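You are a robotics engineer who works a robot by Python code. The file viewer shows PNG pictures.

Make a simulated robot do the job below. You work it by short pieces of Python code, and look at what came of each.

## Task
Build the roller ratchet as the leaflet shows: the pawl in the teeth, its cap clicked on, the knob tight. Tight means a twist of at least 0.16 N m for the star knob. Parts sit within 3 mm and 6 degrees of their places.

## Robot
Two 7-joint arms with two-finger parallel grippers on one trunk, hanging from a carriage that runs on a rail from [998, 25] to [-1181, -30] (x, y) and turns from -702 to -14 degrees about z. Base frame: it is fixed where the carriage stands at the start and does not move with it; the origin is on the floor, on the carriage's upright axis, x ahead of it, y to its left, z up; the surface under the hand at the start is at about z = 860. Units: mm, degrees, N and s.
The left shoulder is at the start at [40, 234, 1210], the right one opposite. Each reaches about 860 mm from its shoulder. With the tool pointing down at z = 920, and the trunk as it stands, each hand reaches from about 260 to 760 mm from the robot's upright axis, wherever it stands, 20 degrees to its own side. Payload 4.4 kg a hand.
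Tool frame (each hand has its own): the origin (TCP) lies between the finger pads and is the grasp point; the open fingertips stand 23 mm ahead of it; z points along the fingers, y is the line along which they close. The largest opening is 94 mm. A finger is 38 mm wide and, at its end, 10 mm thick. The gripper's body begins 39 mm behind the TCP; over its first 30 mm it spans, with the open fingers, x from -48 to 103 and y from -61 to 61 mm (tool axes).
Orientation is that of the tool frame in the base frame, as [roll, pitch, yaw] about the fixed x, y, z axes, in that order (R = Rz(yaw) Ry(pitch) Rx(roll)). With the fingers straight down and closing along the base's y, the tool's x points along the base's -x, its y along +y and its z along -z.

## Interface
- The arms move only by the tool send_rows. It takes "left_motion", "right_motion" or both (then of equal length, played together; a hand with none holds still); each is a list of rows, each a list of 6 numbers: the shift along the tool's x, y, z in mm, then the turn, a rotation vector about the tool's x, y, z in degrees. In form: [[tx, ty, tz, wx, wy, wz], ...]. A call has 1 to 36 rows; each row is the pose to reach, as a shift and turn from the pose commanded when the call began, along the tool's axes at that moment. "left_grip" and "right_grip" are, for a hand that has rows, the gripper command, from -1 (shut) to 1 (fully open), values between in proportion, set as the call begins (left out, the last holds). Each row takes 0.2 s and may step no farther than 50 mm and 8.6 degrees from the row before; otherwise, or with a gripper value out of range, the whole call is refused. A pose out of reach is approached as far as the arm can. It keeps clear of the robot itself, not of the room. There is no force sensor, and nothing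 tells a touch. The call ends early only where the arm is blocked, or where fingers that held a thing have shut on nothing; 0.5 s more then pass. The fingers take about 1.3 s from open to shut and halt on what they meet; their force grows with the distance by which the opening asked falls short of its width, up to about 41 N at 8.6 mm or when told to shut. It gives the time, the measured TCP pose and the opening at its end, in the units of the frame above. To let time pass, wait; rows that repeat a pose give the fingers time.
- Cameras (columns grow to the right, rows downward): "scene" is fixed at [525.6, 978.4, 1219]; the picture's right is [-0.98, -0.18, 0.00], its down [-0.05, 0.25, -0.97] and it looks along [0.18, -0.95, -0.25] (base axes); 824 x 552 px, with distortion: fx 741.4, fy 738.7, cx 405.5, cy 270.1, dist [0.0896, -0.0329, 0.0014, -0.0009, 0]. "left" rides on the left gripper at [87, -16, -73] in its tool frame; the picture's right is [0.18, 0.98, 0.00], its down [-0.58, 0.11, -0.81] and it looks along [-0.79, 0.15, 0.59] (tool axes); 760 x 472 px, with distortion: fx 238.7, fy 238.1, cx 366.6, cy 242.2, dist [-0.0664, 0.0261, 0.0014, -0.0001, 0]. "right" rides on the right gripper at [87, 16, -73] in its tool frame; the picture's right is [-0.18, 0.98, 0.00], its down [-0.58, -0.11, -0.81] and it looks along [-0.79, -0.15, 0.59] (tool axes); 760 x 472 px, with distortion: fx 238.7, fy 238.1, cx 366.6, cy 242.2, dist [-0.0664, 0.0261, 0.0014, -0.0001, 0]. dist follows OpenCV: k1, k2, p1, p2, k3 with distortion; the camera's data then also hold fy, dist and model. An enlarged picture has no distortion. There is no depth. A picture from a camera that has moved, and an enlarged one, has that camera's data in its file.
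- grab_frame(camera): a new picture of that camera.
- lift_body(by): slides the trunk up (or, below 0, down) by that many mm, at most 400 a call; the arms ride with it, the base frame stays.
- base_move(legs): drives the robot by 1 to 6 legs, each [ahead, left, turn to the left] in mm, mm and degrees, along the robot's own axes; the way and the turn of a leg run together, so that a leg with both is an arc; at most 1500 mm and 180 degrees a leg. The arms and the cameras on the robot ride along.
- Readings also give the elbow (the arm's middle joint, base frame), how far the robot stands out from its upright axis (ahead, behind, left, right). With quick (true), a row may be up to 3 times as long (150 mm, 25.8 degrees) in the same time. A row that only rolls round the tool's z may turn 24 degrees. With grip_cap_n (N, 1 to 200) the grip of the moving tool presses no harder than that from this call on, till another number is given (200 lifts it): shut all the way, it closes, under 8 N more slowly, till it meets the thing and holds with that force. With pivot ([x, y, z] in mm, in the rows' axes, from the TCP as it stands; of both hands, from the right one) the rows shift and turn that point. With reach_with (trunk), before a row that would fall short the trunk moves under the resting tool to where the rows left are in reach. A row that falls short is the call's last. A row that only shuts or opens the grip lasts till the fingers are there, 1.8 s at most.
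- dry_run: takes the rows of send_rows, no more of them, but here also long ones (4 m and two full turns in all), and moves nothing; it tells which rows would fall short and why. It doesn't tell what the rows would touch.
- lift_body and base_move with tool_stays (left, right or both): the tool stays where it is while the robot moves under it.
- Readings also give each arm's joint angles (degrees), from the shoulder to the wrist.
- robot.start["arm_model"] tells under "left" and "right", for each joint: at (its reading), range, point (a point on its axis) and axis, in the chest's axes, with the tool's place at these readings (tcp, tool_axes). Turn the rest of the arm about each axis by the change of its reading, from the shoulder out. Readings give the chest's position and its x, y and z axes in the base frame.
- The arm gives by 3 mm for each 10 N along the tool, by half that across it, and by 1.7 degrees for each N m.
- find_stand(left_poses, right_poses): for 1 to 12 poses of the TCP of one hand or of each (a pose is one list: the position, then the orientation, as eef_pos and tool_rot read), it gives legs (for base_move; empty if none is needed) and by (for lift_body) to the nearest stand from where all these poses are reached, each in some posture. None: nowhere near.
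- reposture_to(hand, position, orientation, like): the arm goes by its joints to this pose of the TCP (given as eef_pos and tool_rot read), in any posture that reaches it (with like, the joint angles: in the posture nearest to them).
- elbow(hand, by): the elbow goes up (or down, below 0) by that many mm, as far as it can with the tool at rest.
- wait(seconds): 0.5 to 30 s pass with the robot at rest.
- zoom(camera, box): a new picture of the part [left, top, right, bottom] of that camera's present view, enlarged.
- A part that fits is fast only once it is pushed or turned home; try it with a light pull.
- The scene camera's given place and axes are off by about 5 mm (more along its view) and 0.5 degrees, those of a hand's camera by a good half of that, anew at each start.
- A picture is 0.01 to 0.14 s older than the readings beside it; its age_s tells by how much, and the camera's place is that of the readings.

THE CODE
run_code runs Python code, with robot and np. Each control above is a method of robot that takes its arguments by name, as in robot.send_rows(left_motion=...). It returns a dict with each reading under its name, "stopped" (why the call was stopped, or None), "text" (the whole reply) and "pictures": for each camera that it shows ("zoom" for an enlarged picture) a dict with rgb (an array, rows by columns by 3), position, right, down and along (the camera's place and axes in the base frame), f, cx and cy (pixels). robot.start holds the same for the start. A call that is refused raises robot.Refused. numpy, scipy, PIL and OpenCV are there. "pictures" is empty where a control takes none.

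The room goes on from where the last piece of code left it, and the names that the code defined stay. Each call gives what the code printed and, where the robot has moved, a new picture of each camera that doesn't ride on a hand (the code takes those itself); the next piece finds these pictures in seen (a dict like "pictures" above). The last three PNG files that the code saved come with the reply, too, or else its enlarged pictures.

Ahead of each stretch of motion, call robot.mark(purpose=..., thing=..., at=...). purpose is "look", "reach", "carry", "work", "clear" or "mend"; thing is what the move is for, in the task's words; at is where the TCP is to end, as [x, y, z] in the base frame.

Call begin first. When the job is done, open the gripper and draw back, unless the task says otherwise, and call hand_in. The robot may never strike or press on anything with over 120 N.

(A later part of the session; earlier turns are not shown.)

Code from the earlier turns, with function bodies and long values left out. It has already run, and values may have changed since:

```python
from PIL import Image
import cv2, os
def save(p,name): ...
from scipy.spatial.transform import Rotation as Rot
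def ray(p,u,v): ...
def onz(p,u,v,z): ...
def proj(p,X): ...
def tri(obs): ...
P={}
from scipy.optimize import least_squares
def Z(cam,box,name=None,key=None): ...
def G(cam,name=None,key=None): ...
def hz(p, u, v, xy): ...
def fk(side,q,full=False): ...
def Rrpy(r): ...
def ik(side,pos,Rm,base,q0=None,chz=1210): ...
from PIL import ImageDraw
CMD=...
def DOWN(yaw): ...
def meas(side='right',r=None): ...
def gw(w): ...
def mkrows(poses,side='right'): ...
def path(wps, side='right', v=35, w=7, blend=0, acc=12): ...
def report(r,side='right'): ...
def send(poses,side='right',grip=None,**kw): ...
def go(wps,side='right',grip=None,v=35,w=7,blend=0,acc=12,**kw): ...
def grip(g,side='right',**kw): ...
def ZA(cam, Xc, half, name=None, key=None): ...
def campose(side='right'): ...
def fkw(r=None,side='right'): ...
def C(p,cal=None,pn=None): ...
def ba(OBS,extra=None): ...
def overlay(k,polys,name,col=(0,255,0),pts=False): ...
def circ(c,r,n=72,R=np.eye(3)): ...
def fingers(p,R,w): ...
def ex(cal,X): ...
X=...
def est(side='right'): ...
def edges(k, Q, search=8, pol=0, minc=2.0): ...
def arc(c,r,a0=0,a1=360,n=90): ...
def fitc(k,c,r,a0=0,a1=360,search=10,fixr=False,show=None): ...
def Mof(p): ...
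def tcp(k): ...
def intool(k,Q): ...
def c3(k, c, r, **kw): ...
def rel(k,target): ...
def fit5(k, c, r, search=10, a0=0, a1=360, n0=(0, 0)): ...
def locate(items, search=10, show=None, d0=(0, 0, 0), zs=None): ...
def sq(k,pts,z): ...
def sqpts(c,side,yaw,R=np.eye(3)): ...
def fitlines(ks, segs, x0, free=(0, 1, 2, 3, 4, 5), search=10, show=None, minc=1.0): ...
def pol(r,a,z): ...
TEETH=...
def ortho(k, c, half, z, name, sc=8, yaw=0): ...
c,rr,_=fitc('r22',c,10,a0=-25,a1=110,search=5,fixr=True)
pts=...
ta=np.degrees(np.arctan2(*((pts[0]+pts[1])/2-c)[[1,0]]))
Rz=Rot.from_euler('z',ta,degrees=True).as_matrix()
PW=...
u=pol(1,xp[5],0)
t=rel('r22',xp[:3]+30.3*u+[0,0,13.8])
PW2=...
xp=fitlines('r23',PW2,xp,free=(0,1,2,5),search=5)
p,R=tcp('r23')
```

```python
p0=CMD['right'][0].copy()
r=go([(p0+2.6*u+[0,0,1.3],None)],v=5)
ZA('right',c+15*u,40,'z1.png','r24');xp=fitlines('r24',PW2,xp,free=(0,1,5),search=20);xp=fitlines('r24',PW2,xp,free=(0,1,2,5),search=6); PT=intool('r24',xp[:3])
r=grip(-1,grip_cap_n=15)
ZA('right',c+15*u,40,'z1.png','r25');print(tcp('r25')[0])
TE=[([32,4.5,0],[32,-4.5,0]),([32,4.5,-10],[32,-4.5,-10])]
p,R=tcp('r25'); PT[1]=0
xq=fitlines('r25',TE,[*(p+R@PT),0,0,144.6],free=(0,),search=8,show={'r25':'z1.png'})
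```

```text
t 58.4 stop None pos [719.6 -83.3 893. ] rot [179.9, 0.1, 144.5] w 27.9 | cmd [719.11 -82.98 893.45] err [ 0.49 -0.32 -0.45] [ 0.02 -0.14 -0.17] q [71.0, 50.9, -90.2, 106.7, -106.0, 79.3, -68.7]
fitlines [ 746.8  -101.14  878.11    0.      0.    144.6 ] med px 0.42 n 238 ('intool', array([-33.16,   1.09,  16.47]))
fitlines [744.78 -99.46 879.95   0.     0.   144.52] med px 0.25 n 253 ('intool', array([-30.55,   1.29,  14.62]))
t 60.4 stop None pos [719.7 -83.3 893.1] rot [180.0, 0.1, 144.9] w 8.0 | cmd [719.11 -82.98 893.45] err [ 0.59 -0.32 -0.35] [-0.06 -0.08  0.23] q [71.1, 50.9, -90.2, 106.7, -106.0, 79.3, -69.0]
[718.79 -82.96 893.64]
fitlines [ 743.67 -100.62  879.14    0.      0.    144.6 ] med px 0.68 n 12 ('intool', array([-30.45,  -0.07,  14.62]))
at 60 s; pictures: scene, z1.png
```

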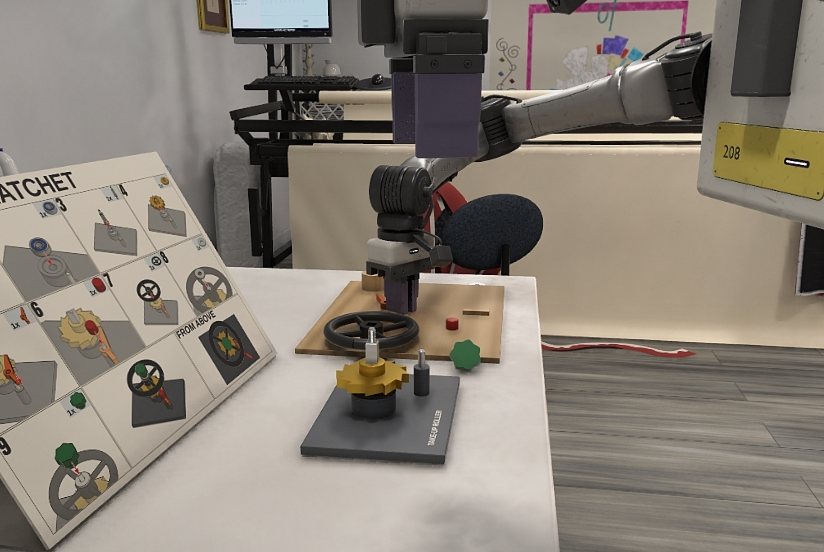

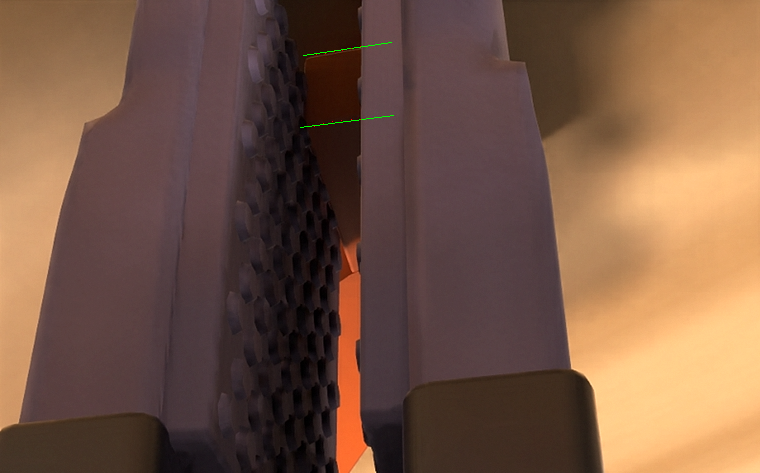

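```python
PT=np.array([-30.5,0,14.6]); POST=np.array([642.2,216.1,923.8])
def gap(yaw,post,rc,ryaw):
    poly=np.array([q for i in range(12) for q in(pol(32.3,30*i+ryaw,0),pol(39,30*i+ryaw,0))])[:,:2]+np.array(rc[:2])
    o=np.array([[-10,-0.45],[-42.2,18.8],[-39.8,22.1],[0,9.9]]);pts=np.concatenate([np.linspace(o[i],o[i+1],100) for i in range(3)])
    pts=pts@Rot.from_euler('z',yaw,degrees=True).as_matrix()[:2,:2].T+post[:2]
    d=[-cv2.pointPolygonTest((poly-post[:2]).astype(np.float32),tuple(map(float,q-post[:2])),True) for q in pts]
    return round(min(d),2),int(np.argmin(d))
print([(y,gap(y,POST,[687.9,262.8],1.85)) for y in range(204,226,2)])
p0=CMD['right'][0].copy()
Rp=DOWN(208); t=POST-Rp@PT+[0.8,-0.5,16]
robot.mark(purpose='carry',thing='pawl',at=[float(t[0]),float(t[1]),929])
r=go([(p0+[0,0,50],None),([625,180,968],Rp),(t+[0,0,12],None),(t,None)],v=38,blend=8,acc=10)
G('right','z3.png')
ZA('right',POST-[0,0,25],60,'z1.png','r26');ZA('scene',POST+[12,0,0],48,'z2.png','s26');p,R=tcp('r26');print(p,p+R@PT)
```

```text
[(204, (7.77, 99)), (206, (6.17, 99)), (208, (4.59, 99)), (210, (3.07, 99)), (212, (1.78, 99)), (214, (1.45, 99)), (216, (1.71, 99)), (218, (2.01, 185)), (220, (1.43, 99)), (222, (-0.15, 99)), (224, (-1.72, 99))]
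t 63.7 stop None pos [615.3 202.8 956.3] rot [-179.7, 0.2, -152.0] w 7.9 | cmd [616.07 201.28 954.4 ] err [-0.77  1.52  1.9 ] [-0.17 -0.32 -0.  ] q [79.5, 10.1, -91.9, 93.2, -100.8, 87.1, -105.9]
[614.97 201.94 955.88] [642.03 216.21 941.46]
at 64 s; pictures: scene, z3.png, z1.png, z2.png
```

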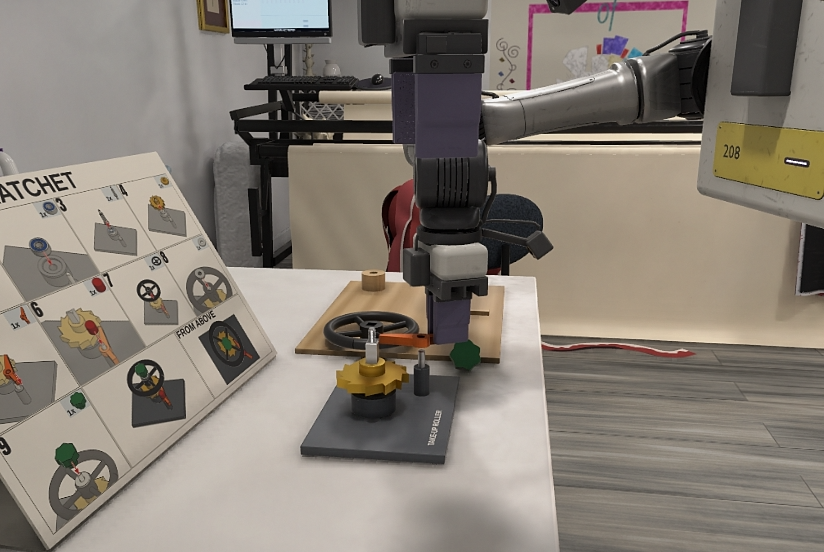

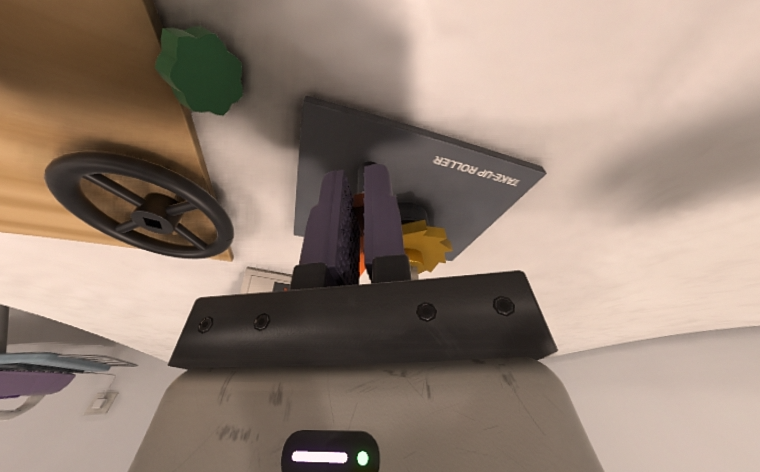

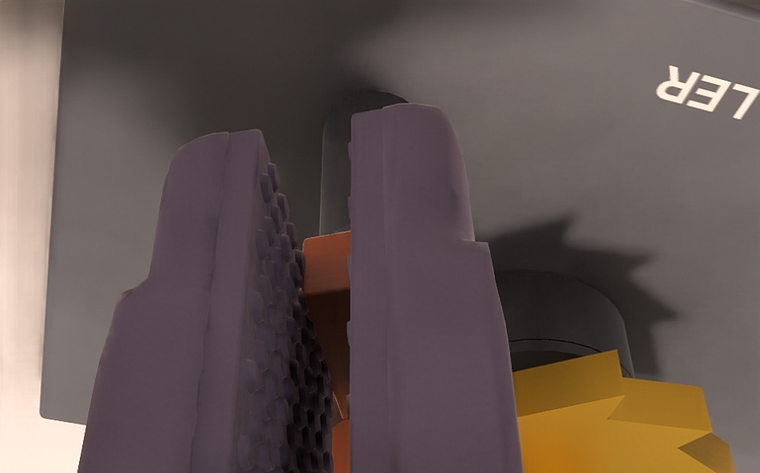

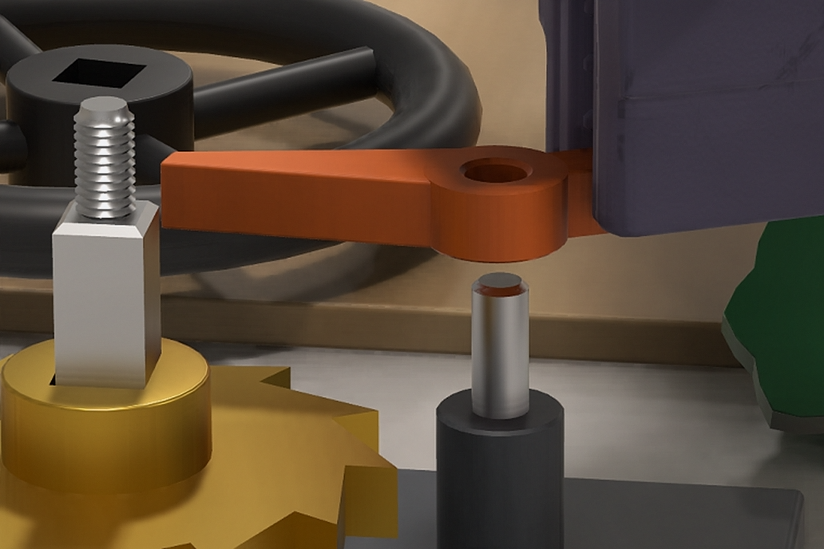

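```python
s_=C('s26');p=C('r26')
print('pin',hz(s_,501,281,POST[:2]),'pawl hole',hz(s_,497,170,POST[:2]),ray(s_,497,170)[1])
print('post left edge',hz(p,321.5,150,POST[:2]),hz(p,319,228,POST[:2]),ray(p,320,190)[1])
Z('right',[140,15,270,125],'z1.png','r26k');Z('right',[35,140,245,270],'z2.png','r26w');Z('scene',[435,330,497,380],'z3.png','s26k')
```

```text
pin (np.float64(923.6), -0.34) pawl hole (np.float64(939.93), 0.21) [ 0.14 -0.93 -0.34]
post left edge (np.float64(876.76), -10.01) (np.float64(896.48), -9.97) [ 0.63  0.16 -0.76]
at 64 s; pictures: z1.png, z2.png, z3.png
```

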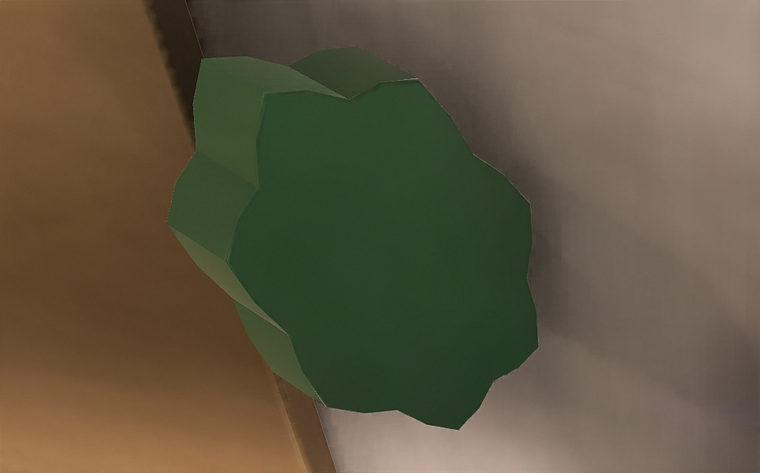

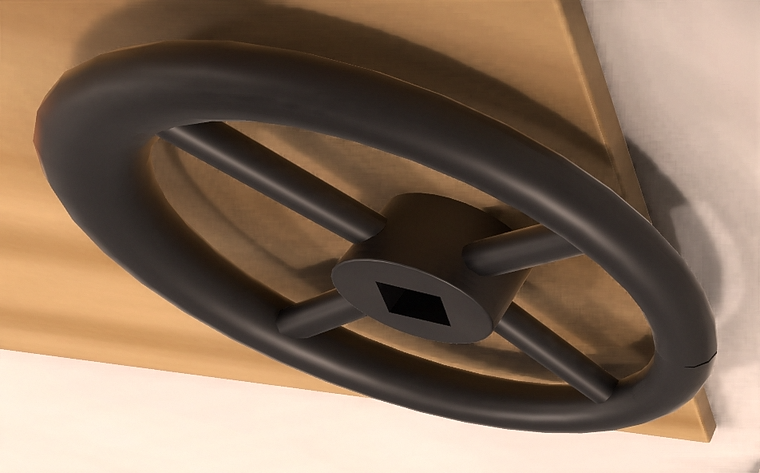

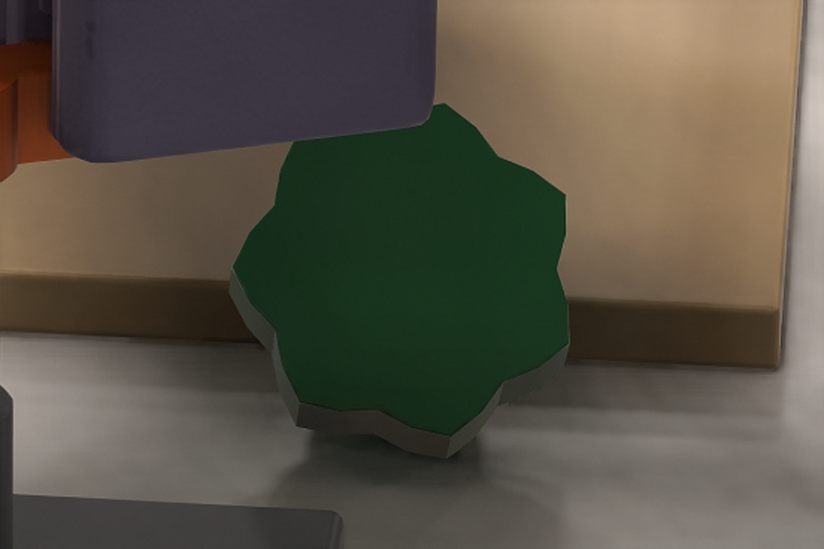

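```python
p0=CMD['right'][0].copy()
r=go([(p0+[-0.4,-1.25,-4],None,4),(p0+[-0.4,-1.25,-11],None,2.5),(p0+[-0.4,-1.25,-25.3],None,5)])
ZA('right',POST-[0,0,15],60,'z1.png','r27');ZA('scene',POST+[18,0,-5],48,'z2.png','s27');p,R=tcp('r27');print(p,p+R@PT)
```

```text
t 65.6 stop None pos [614.  199.1 929.2] rot [180.0, -0.1, -151.9] w 7.9 | cmd [615.67 200.03 929.1 ] err [-1.67 -0.93  0.1 ] [-0.05  0.09  0.1 ] q [77.5, 10.2, -93.3, 92.4, -102.4, 85.1, -106.6]
[614.12 199.81 929.89] [641.   214.14 915.21]
at 66 s; pictures: scene, z1.png, z2.png
```

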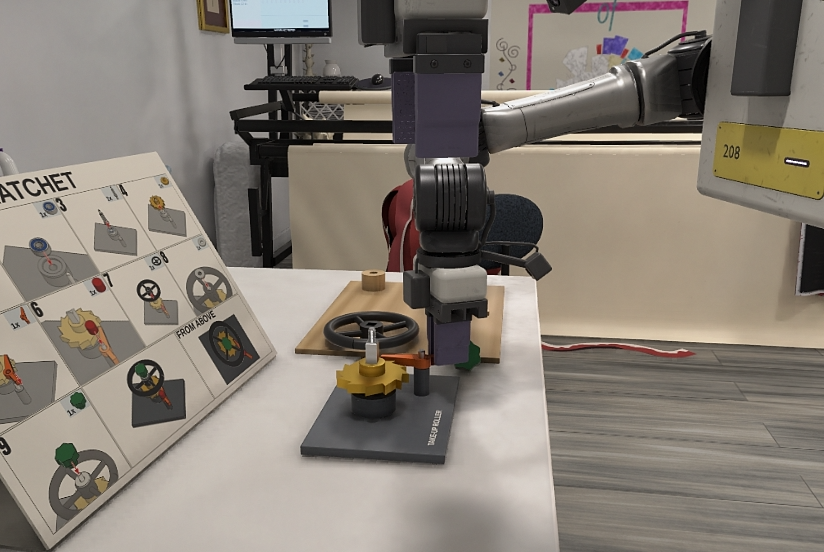

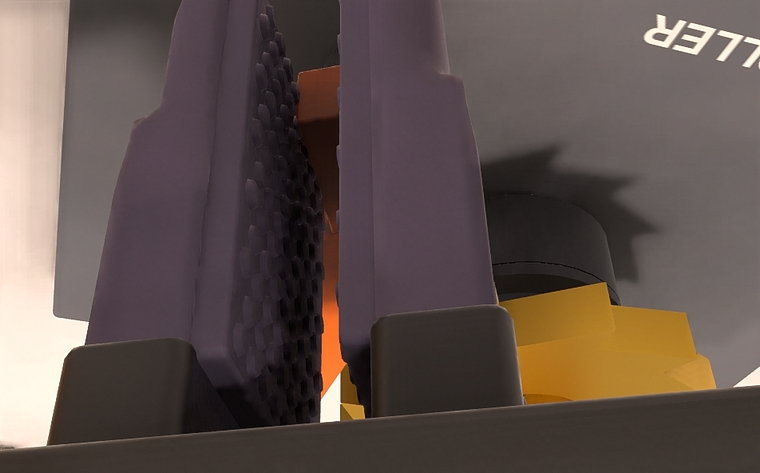

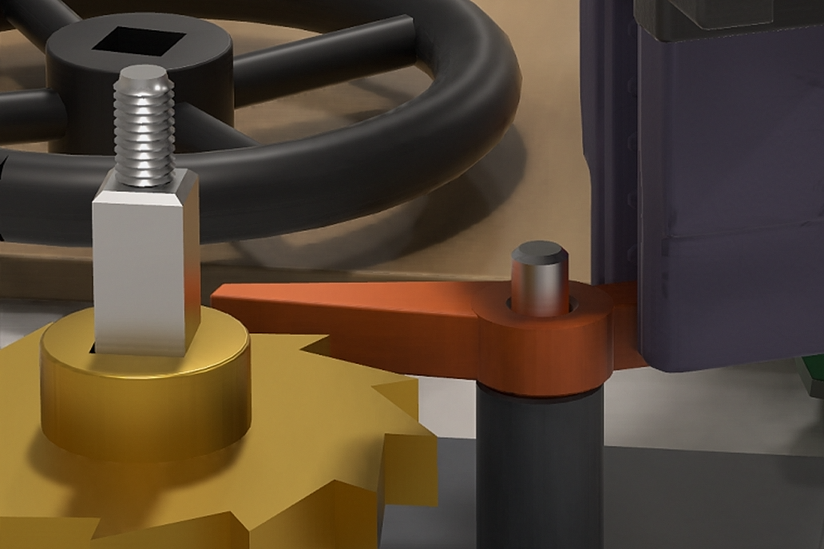

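```python
p0=CMD['right'][0].copy(); piv=p0+CMD['right'][1]@PT
poses=[]
for f in(0.12,0.35,0.6,0.8,0.93,1):
    Rn=DOWN(208+13.2*f); poses.append((piv+f*np.array([0.5,0.4,-0.3])-Rn@PT,Rn))
robot.mark(purpose='work',thing='pawl',at=[float(v) for v in poses[-1][0]])
r=send(poses)
ZA('right',POST-[0,0,15],60,'z1.png','r28');ZA('scene',POST+[25,0,-5],48,'z2.png','s28');p,R=tcp('r28');print(p,p+R@PT)
ZA('left',[680,240,915],70,'z3.png','l28')
```

```text
t 67.4 stop None pos [620.7 193.6 928.5] rot [-179.9, 0.0, -138.5] w 7.9 | cmd [620.15 194.66 928.8 ] err [ 0.55 -1.06 -0.3 ] [-0.08 -0.07  0.3 ] q [78.2, 11.1, -94.3, 92.7, -102.0, 84.2, -120.3]
[619.08 194.11 928.82] [641.93 214.33 914.26]
at 67 s; pictures: scene, z1.png, z2.png, z3.png
```

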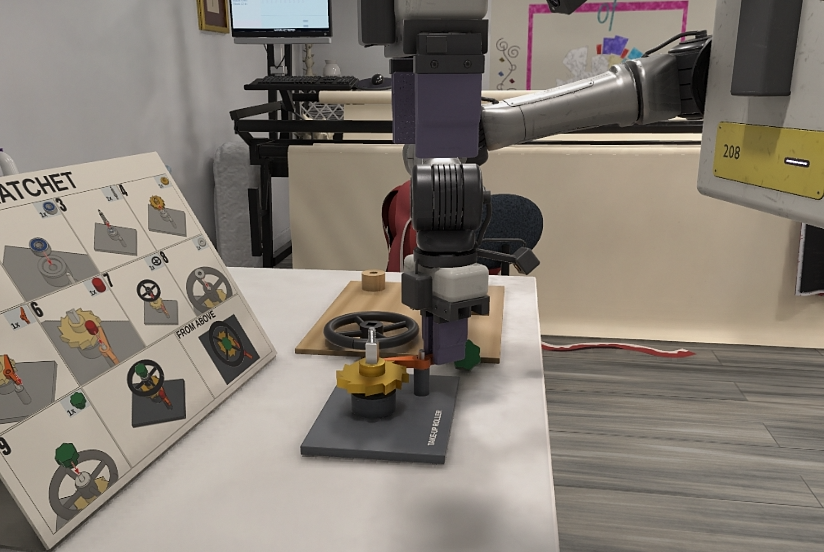

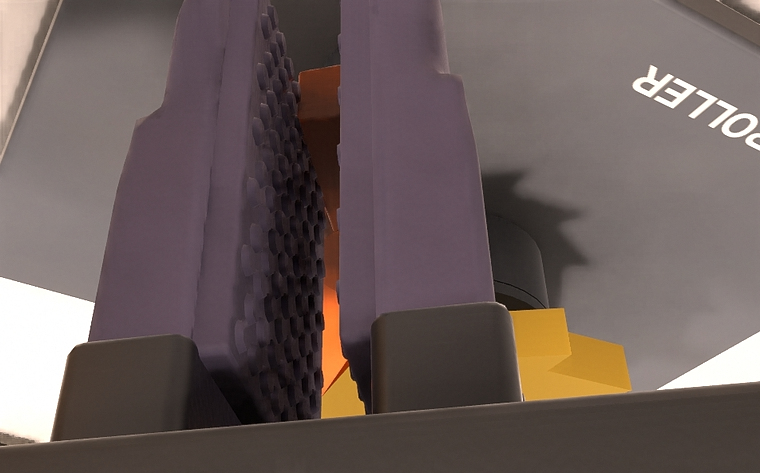

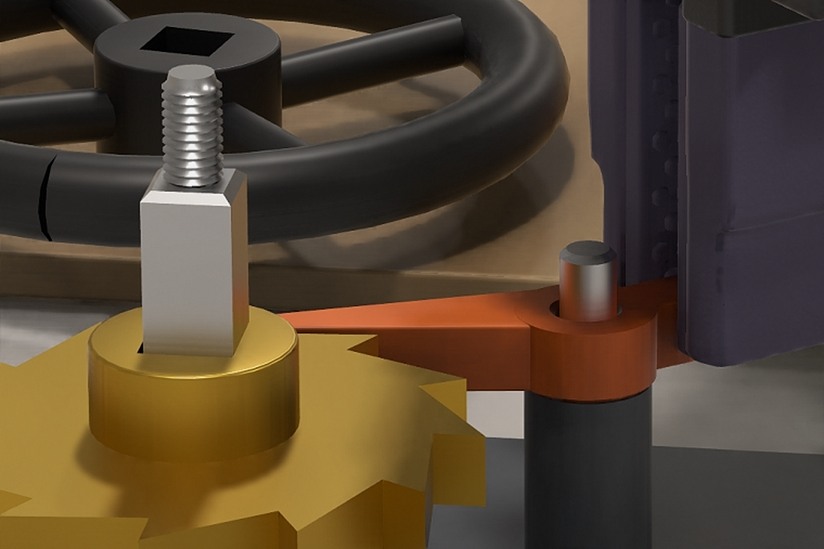

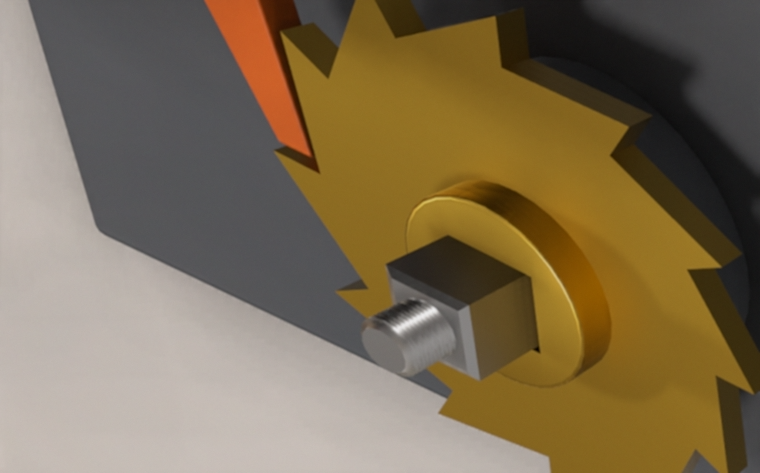

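```python
xl=fitlines('l28',TEETH,[687.9,262.8,926.3,0,0,1.85],free=(0,1,5),search=20)
p=C('l28')
for u_,v_ in[(311,156),(279,144),(262,5),(208,3)]:
    q=onz(p,u_,v_,914.3)-xl[:3]; print(q[:2],np.hypot(*q[:2]))
im=ortho('l28',xl[:3]+[-8,-25,0],30,914.3,'z1.png',sc=10)
```

```text
fitlines [689.62 262.26 926.3    0.     0.     1.8 ] med px 0.24 n 159 
[ -1.15 -33.19] 33.21476006595061
[ -0.27 -38.01] 38.014731582742314
[-20.86 -36.56] 42.09444706097593
[-16.56 -44.73] 47.6927036286613
at 67 s; pictures: z1.png
```

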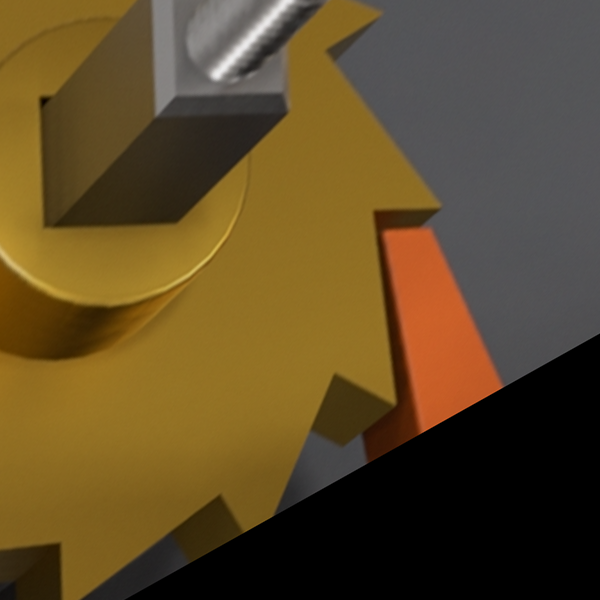

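```python
p0=CMD['right'][0].copy(); R0=CMD['right'][1]
robot.mark(purpose='clear',thing='pawl',at=[620,194,965])
r=grip(gw(34),grip_cap_n=200)
robot.mark(purpose='reach',thing='cap',at=[633.7,-20.2,895])
r=go([(p0+[0,0,25],None),(p0+[0,0,40],None),([633,-10,955],DOWN(255)),([633.7,-20.2,925],None)],v=38,blend=8)
ZA('right',X['cap']-[0,0,5],35,'z1.png','r29');ZA('scene',POST+[25,0,-5],48,'z2.png','s29');ZA('left',[665,235,915],70,'z3.png','l29');print(tcp('r29')[0])
```

```text
t 68.1 stop None pos [618.9 195.2 928.2] rot [-179.9, 0.0, -138.6] w 34.1 | cmd [620.15 194.66 928.8 ] err [-1.25  0.54 -0.6 ] [-0.08 -0.07  0.2 ] q [78.2, 11.1, -94.3, 92.7, -102.0, 84.1, -120.4]
t 70.6 stop None pos [634.  -21.5 924.6] rot [179.9, -0.1, -104.9] w 34.1 | cmd [633.7 -20.2 925. ] err [ 0.3 -1.3 -0.4] [-0.07  0.12  0.1 ] q [78.6, 44.2, -97.8, 120.0, -105.1, 80.8, -159.2]
[632.93 -22.08 926.18]
at 71 s; pictures: scene, z1.png, z2.png, z3.png
```

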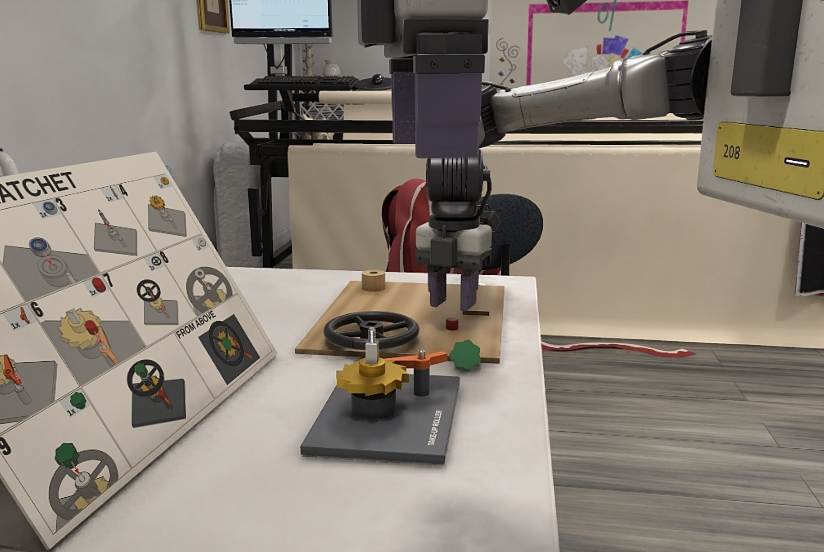

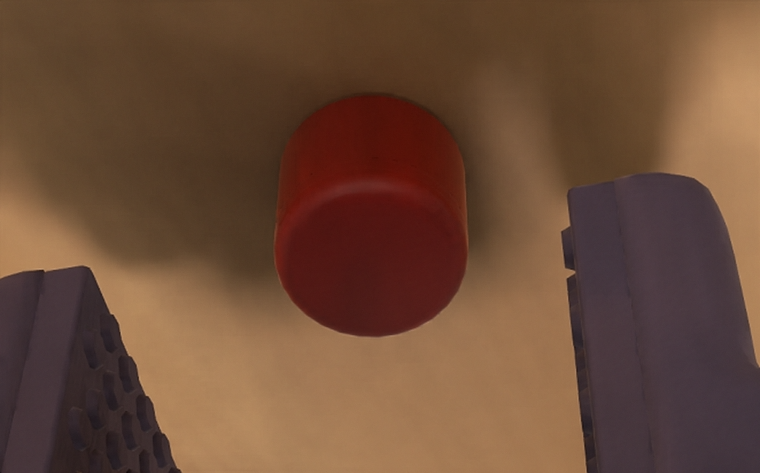

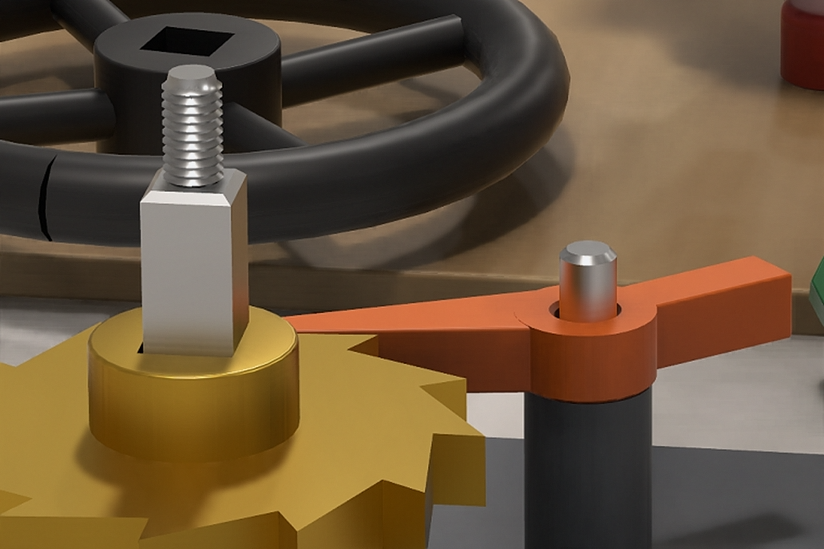

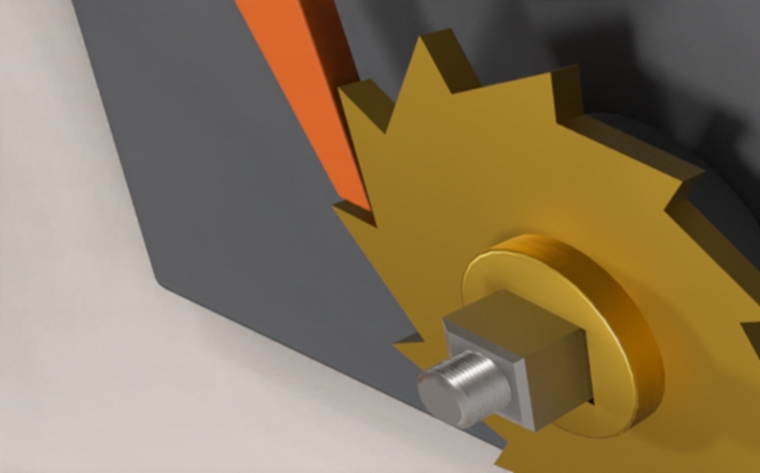

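```python
from scipy.spatial import ConvexHull
CAPM=np.concatenate([arc([0,0,z],r,0,357,120) for r,z in[(8.6,0),(9,0.4),(9,12)]+[(7+2*np.cos(a),12+2*np.sin(a)) for a in np.radians([15,30,45,60,75,90])]])
def fithull(k,M,x0,free=(0,1,2),search=12,show=None,keep=None):
    x=np.array(x0,float);free=list(free);p=C(k)
    def hullpts(x):
        uv=proj(p,M+x);h=ConvexHull(uv);return h,uv
    for sr in(search,search/2,3,3):
        h,uv=hullpts(x);Q=(M+x)[np.r_[h.vertices,h.vertices[0]]];L=np.r_[0,np.cumsum(np.linalg.norm(np.diff(Q,axis=0),axis=1))]
        Q=np.array([np.interp(np.linspace(0,L[-1],120),L,Q[:,i]) for i in range(3)]).T
        e=edges(k,Q,sr,minc=1.0)
        if keep: e=e[keep(e)]
        def f(y):
            xx=x.copy();xx[free]=y;h,_=hullpts(xx);return (e@h.equations[:,:2].T+h.equations[:,2]).max(1)
        s=least_squares(f,x[free],loss='cauchy',f_scale=max(.7,sr/5),diff_step=1e-5);x[free]=s.x
    if show:
        im=Image.fromarray(np.clip(p['rgb']*1.3,0,255).astype(np.uint8));dr=ImageDraw.Draw(im);h,uv=hullpts(x)
        dr.line([tuple(q) for q in uv[np.r_[h.vertices,h.vertices[0]]]],fill=(0,255,0));im.save(show)
    print(k,'hull',x,'med %.2f'%np.median(abs(s.fun)),('intool',intool(k,x)) if P[k]['cam']=='right' else '')
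    return x
c=fithull('r29',CAPM,onz(C('r29'),372,260,882.1)-[0,0,14],show='z2.png')
t=rel('r29',c+[0,0,26.5]);print(t)
r=go([(t,None)],v=14)
ZA('right',c,35,'z1.png','r30');print(tcp('r30')[0])
c=fithull('r30',CAPM,c,search=30,show='z1.png')
```

```text
r29 hull [633.79 -21.36 869.19] med 0.25 ('intool', array([-0.88, -0.59, 57.  ]))
[634.56 -19.48 894.51]
t 71.5 stop None pos [634.  -20.2 895.6] rot [-180.0, -0.2, -104.8] w 34.1 | cmd [634.56 -19.48 894.51] err [-0.56 -0.72  1.09] [-0.19  0.05  0.2 ] q [76.7, 43.2, -100.3, 117.5, -107.9, 77.8, -159.5]
[634.8  -21.22 894.86]
r30 hull [633.73 -21.47 867.8 ] med 0.27 ('intool', array([ 0.48,  1.05, 27.05]))
at 72 s; pictures: scene, z2.png, z1.png
```

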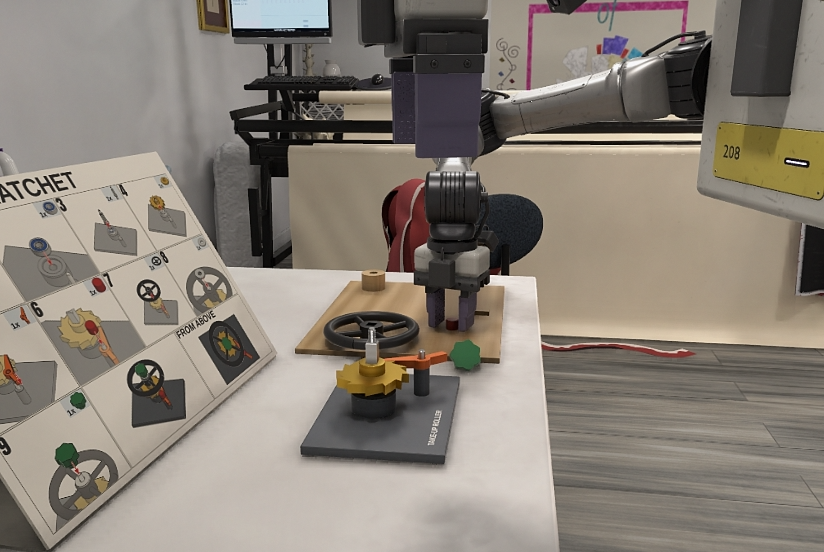

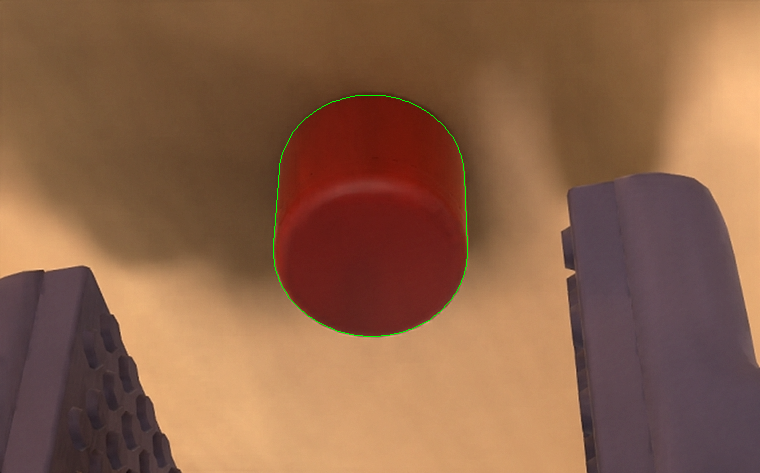

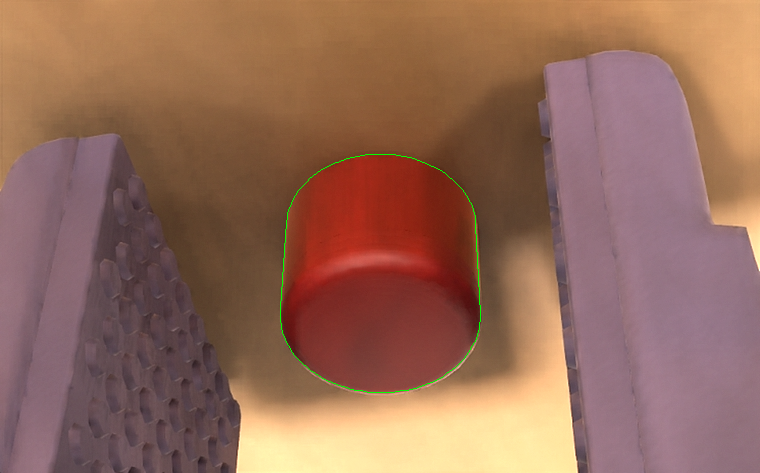

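```python
r=grip(-1,grip_cap_n=20)
CT=np.array([0.5,0,27.05]); POST=np.array([641.9,215.6,923.8])
p0=CMD['right'][0].copy();R0=CMD['right'][1]
t=POST-R0@CT+[0.6,0.2,4.5]
robot.mark(purpose='carry',thing='cap',at=[float(t[0]),float(t[1]),942])
r=go([(p0+[0,0,45],None),([641,195,968],None),(t+[0,0,12],None),(t,None)],v=38,blend=8,acc=10)
ZA('right',POST+[0,0,3],35,'z1.png','r31');ZA('scene',POST+[0,0,3],40,'z2.png','s31');p,R=tcp('r31');print(p,p+R@CT)
```

```text
t 72.7 stop None pos [635.7 -19.3 896.4] rot [-179.9, -0.2, -104.8] w 17.4 | cmd [634.56 -19.48 894.51] err [1.14 0.18 1.89] [-0.22 -0.05  0.2 ] q [76.8, 43.2, -100.3, 117.6, -107.9, 77.9, -159.5]
t 75.4 stop None pos [642.8 217.5 954.9] rot [-179.9, -0.2, -104.8] w 17.1 | cmd [642.63 216.28 955.35] err [ 0.17  1.22 -0.45] [-0.22 -0.05  0.2 ] q [81.5, 7.9, -93.6, 85.7, -98.0, 84.8, -158.3]
[642.54 215.92 954.77] [642.44 215.37 927.72]
at 75 s; pictures: scene, z1.png, z2.png
```

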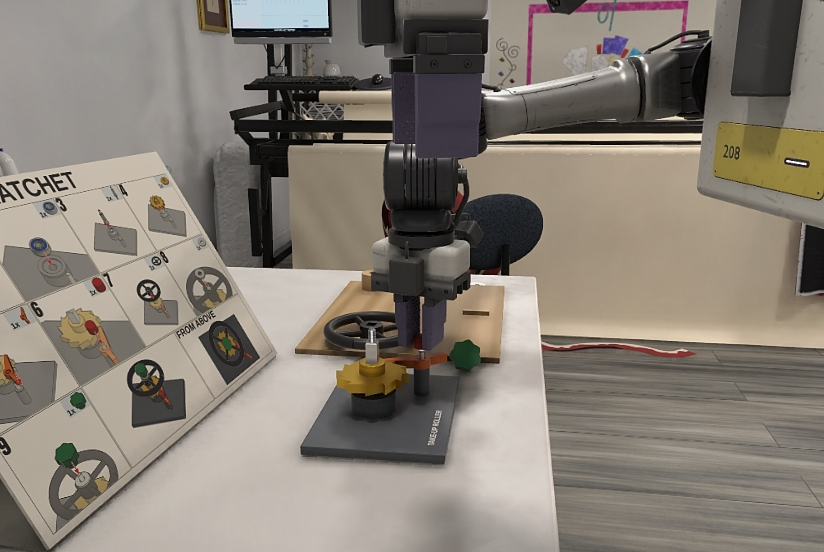

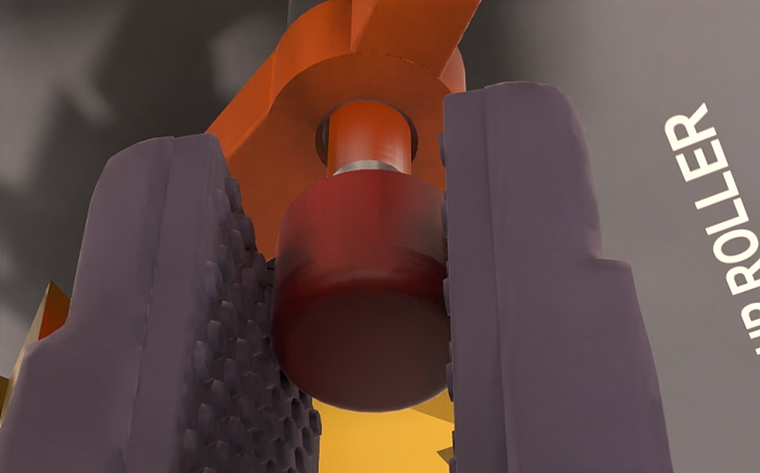

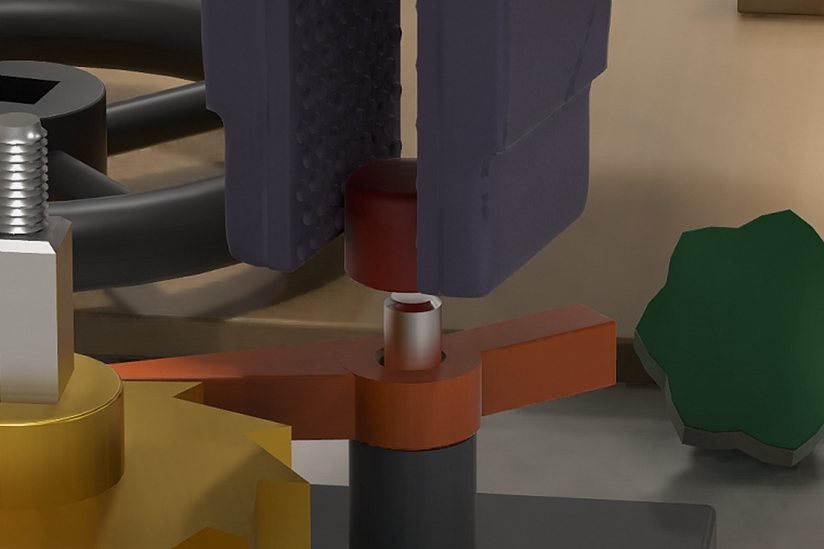

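```python
p,R=tcp('r31');c0=p+R@CT
ch=fithull('r31',CAPM,c0,free=(0,1),search=6,keep=lambda e:e[:,0]<435)
cs=fithull('s31',CAPM,c0,free=(0,2),search=10,keep=lambda e:e[:,0]<410,show='z2.png')
ps=fitc('s29',POST,3.0,search=4,fixr=True)[0]
# pin top: near arc of its chamfer's lower edge, and its sides
ph=fitc('r31',POST-[0,0,1],4.0,a0=205,a1=280,search=14,fixr=True,show='z1.png')[0]+[0,0,1]
pp=C('r31');print(hz(pp,328.5,140,POST[:2]),hz(pp,411.5,140,POST[:2]),ray(pp,370,140)[1])
A=[];bb=[]
for k,d in(('r31',ph-ch),('s31',ps-cs)):
    v=POST-C(k)['position'];v/=np.linalg.norm(v);Pm=np.eye(3)-np.outer(v,v);A.append(Pm);bb.append(Pm@d)
print(ph-ch,ps-cs,np.linalg.lstsq(np.vstack(A),np.concatenate(bb),rcond=None)[:2])
```

```text
r31 hull [642.28 215.12 927.72] med 0.26 ('intool', array([ 0.79,  0.09, 27.05]))
s31 hull [642.63 215.37 927.21] med 0.47 
s29 c [641.99 216.04 923.8 ] r 3.00 n 89 med 0.00 px [587.75 247.68]
r31 c [641.38 214.5  922.8 ] r 4.00 n 90 med 0.16 px [379.61 201.42]
(np.float64(912.5), -5.22) (np.float64(912.01), 3.11) [ 0.28  0.54 -0.8 ]
[-0.9  -0.61 -3.92] [-0.64  0.67 -3.41] (array([-0.66, -0.53, -3.95]), array([0.09]))
at 75 s; pictures: z2.png, z1.png
```

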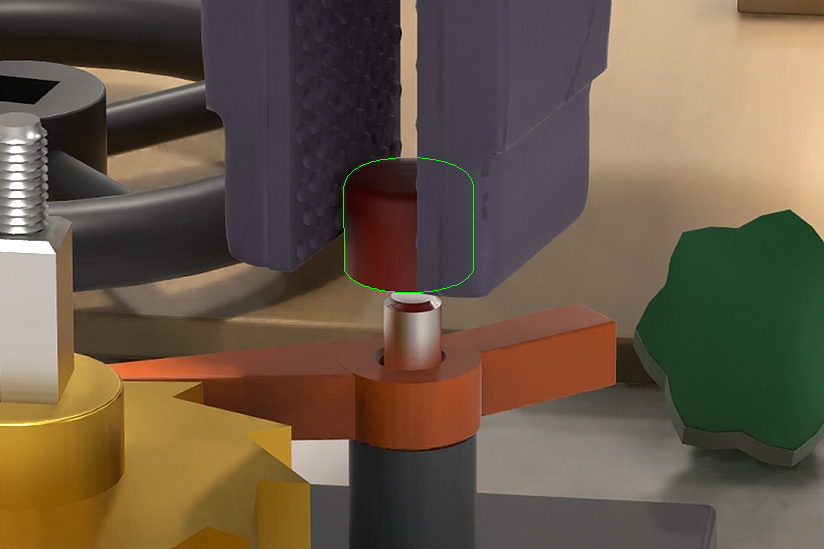

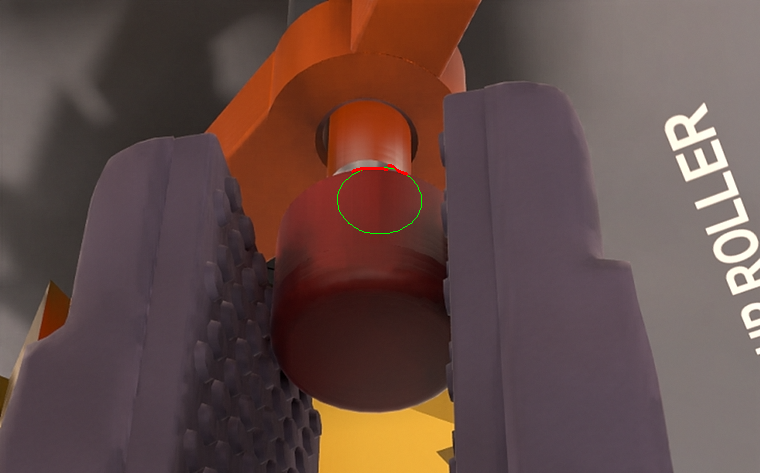

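```python
ph=onz(pp,369,193,922.8)
overlay('r31',[arc(ph,4),arc(ph-[0,0,8.5],4)],'z1.png'); ph=ph+[0,0,1]
def both(items,Q):
    A=[];bb=[]
    for k,d in items:
        v=Q-C(k)['position'];v/=np.linalg.norm(v);Pm=np.eye(3)-np.outer(v,v);A.append(Pm);bb.append(Pm@d)
    return np.linalg.lstsq(np.vstack(A),np.concatenate(bb),rcond=None)[:2]
print(ph,both([('r31',ph-ch),('s31',ps-cs)],POST))
```

```text
[641.84 213.17 923.8 ] (array([-0.29, -1.65, -4.31]), array([0.]))
at 75 s; pictures: z1.png
```

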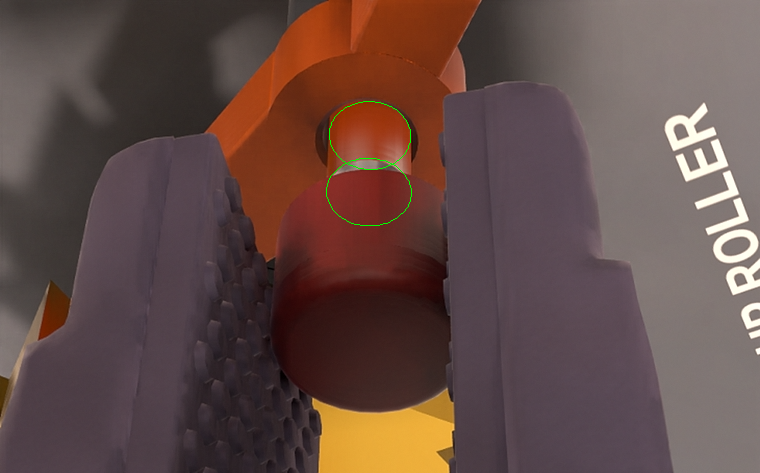

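```python
p0=CMD['right'][0].copy(); pc=p0+[-0.3,-1.5,0]
r=go([(pc+[0,0,-2.5],None,3),(pc+[0,0,-15.3],None,2.2)])
def capcheck(n):
    ZA('right',POST+[0,0,-3],35,'z1.png','r%d'%n);ZA('scene',POST+[0,0,3],40,'z2.png','s%d'%n);p,R=tcp('r%d'%n);print(p,p+R@CT)
    a=fithull('r%d'%n,CAPM,p+R@CT,free=(0,1),search=10,keep=lambda e:e[:,0]<435)
    b=fithull('s%d'%n,CAPM,[642,216.04,(p+R@CT)[2]],free=(0,2),search=14,keep=lambda e:e[:,0]<410)
capcheck(32)
```

```text
t 77.0 stop None pos [642.  215.4 943.4] rot [-179.8, 0.1, -104.8] w 17.1 | cmd [642.33 214.78 940.05] err [-0.33  0.62  3.35] [ 0.05 -0.22  0.2 ] q [80.6, 8.2, -94.3, 85.9, -99.1, 83.8, -158.1]
[640.31 214.26 942.75] [640.3 213.8 915.7]
r32 hull [640.14 213.49 915.7 ] med 0.29 ('intool', array([ 0.83,  0.08, 27.05]))
s32 hull [641.67 216.04 916.51] med 0.42
at 77 s; pictures: scene, z1.png, z2.png
```

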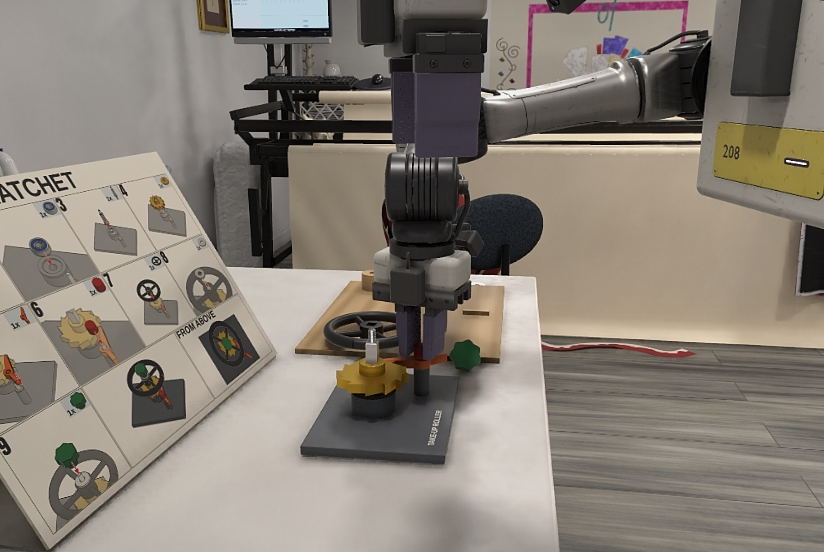

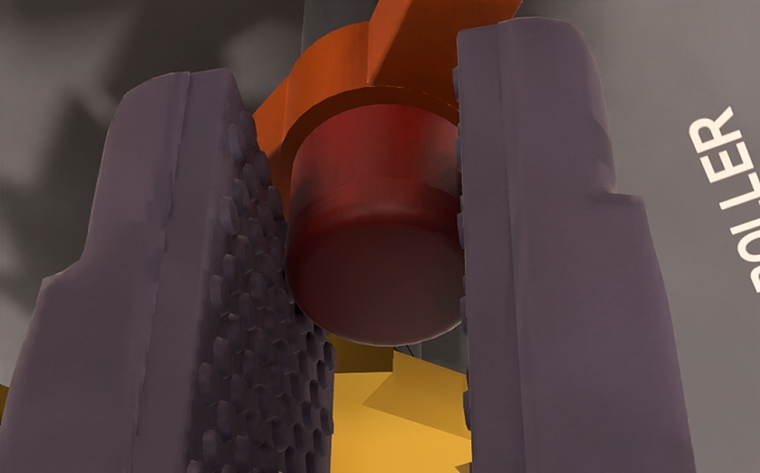

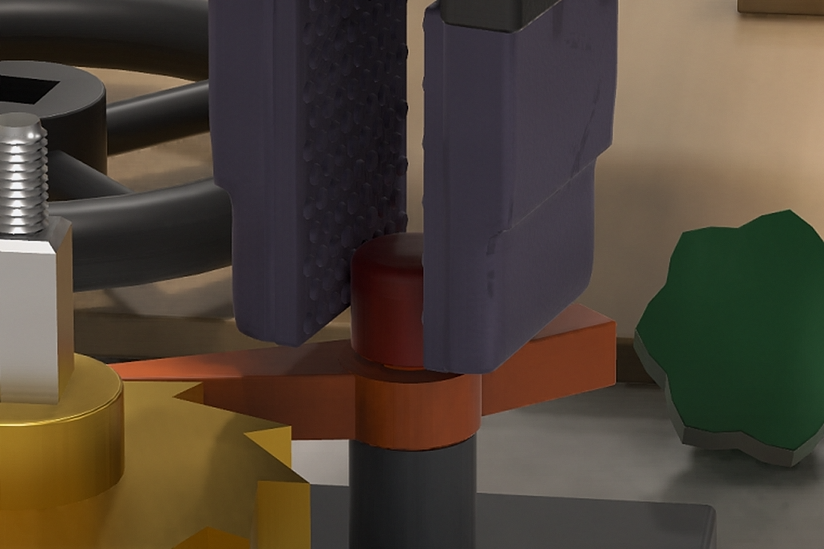

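```python
robot.mark(purpose='work',thing='cap',at=[642.3,214.8,941])
r=go([(pc+[0.2,0,-21],None)],v=1.5,grip=-1,grip_cap_n=32)
capcheck(33)
```

```text
t 78.0 stop None pos [643.4 216.3 942.3] rot [-179.8, 0.0, -104.8] w 16.9 | cmd [642.53 214.78 934.35] err [0.87 1.52 7.95] [-0.05 -0.19  0.2 ] q [80.5, 8.1, -94.4, 85.7, -99.2, 83.7, -158.2]
[641.61 215.46 943.07] [641.63 215.   916.01]
r33 hull [641.51 214.72 916.01] med 0.38 ('intool', array([ 0.8 ,  0.04, 27.05]))
s33 hull [642.04 216.04 915.34] med 0.48
at 78 s; pictures: scene, z1.png, z2.png
```

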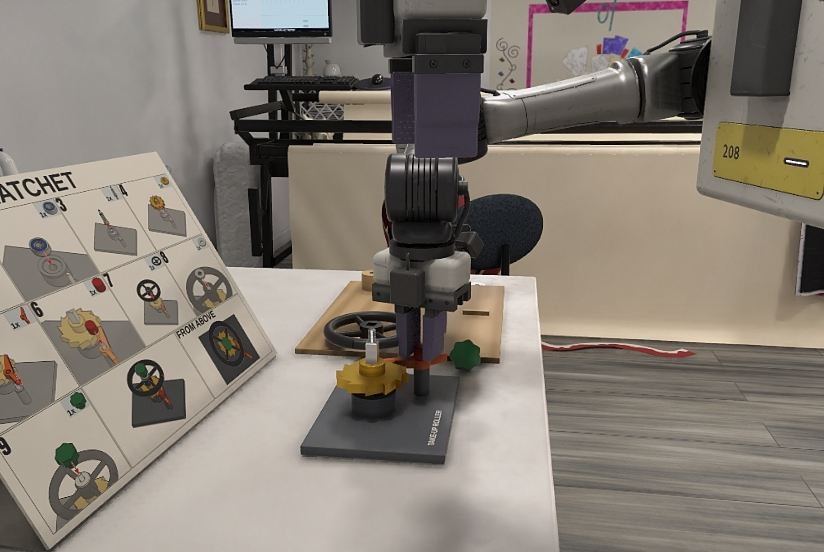

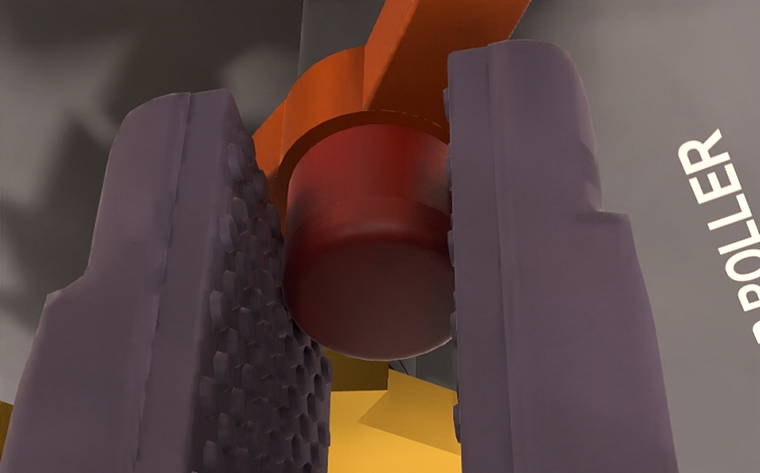

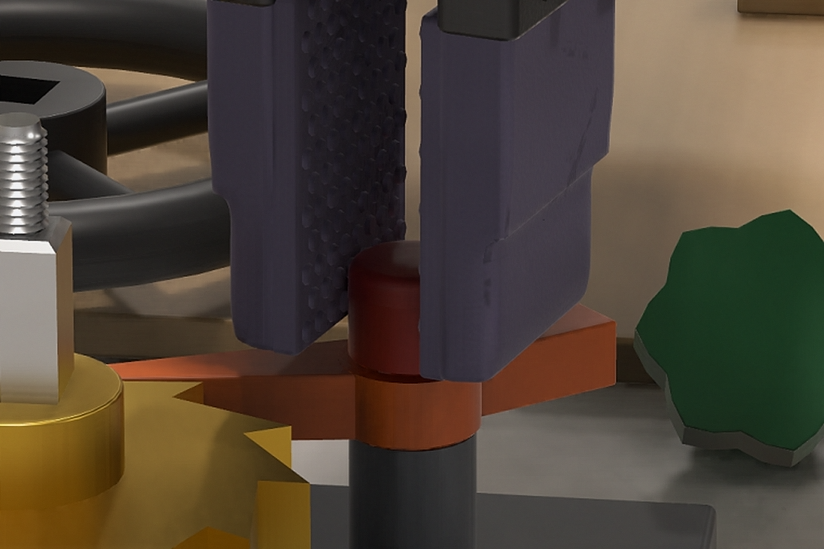

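```python
r=go([([642.4,214.8,945.2],None)],v=3)
capcheck(34)
```

```text
t 79.0 stop None pos [643.3 216.2 942.3] rot [-179.7, 0.1, -104.9] w 16.9 | cmd [642.4 214.8 945.2] err [ 0.9  1.4 -2.9] [ 0.02 -0.32  0.1 ] q [80.5, 8.3, -94.4, 86.0, -99.3, 83.6, -158.0]
[642.22 214.89 941.72] [642.29 214.52 914.67]
r34 hull [642.17 214.24 914.67] med 0.25 ('intool', array([ 0.81,  0.04, 27.05]))
s34 hull [642.04 216.04 915.36] med 0.31
at 79 s; pictures: scene, z1.png, z2.png
```

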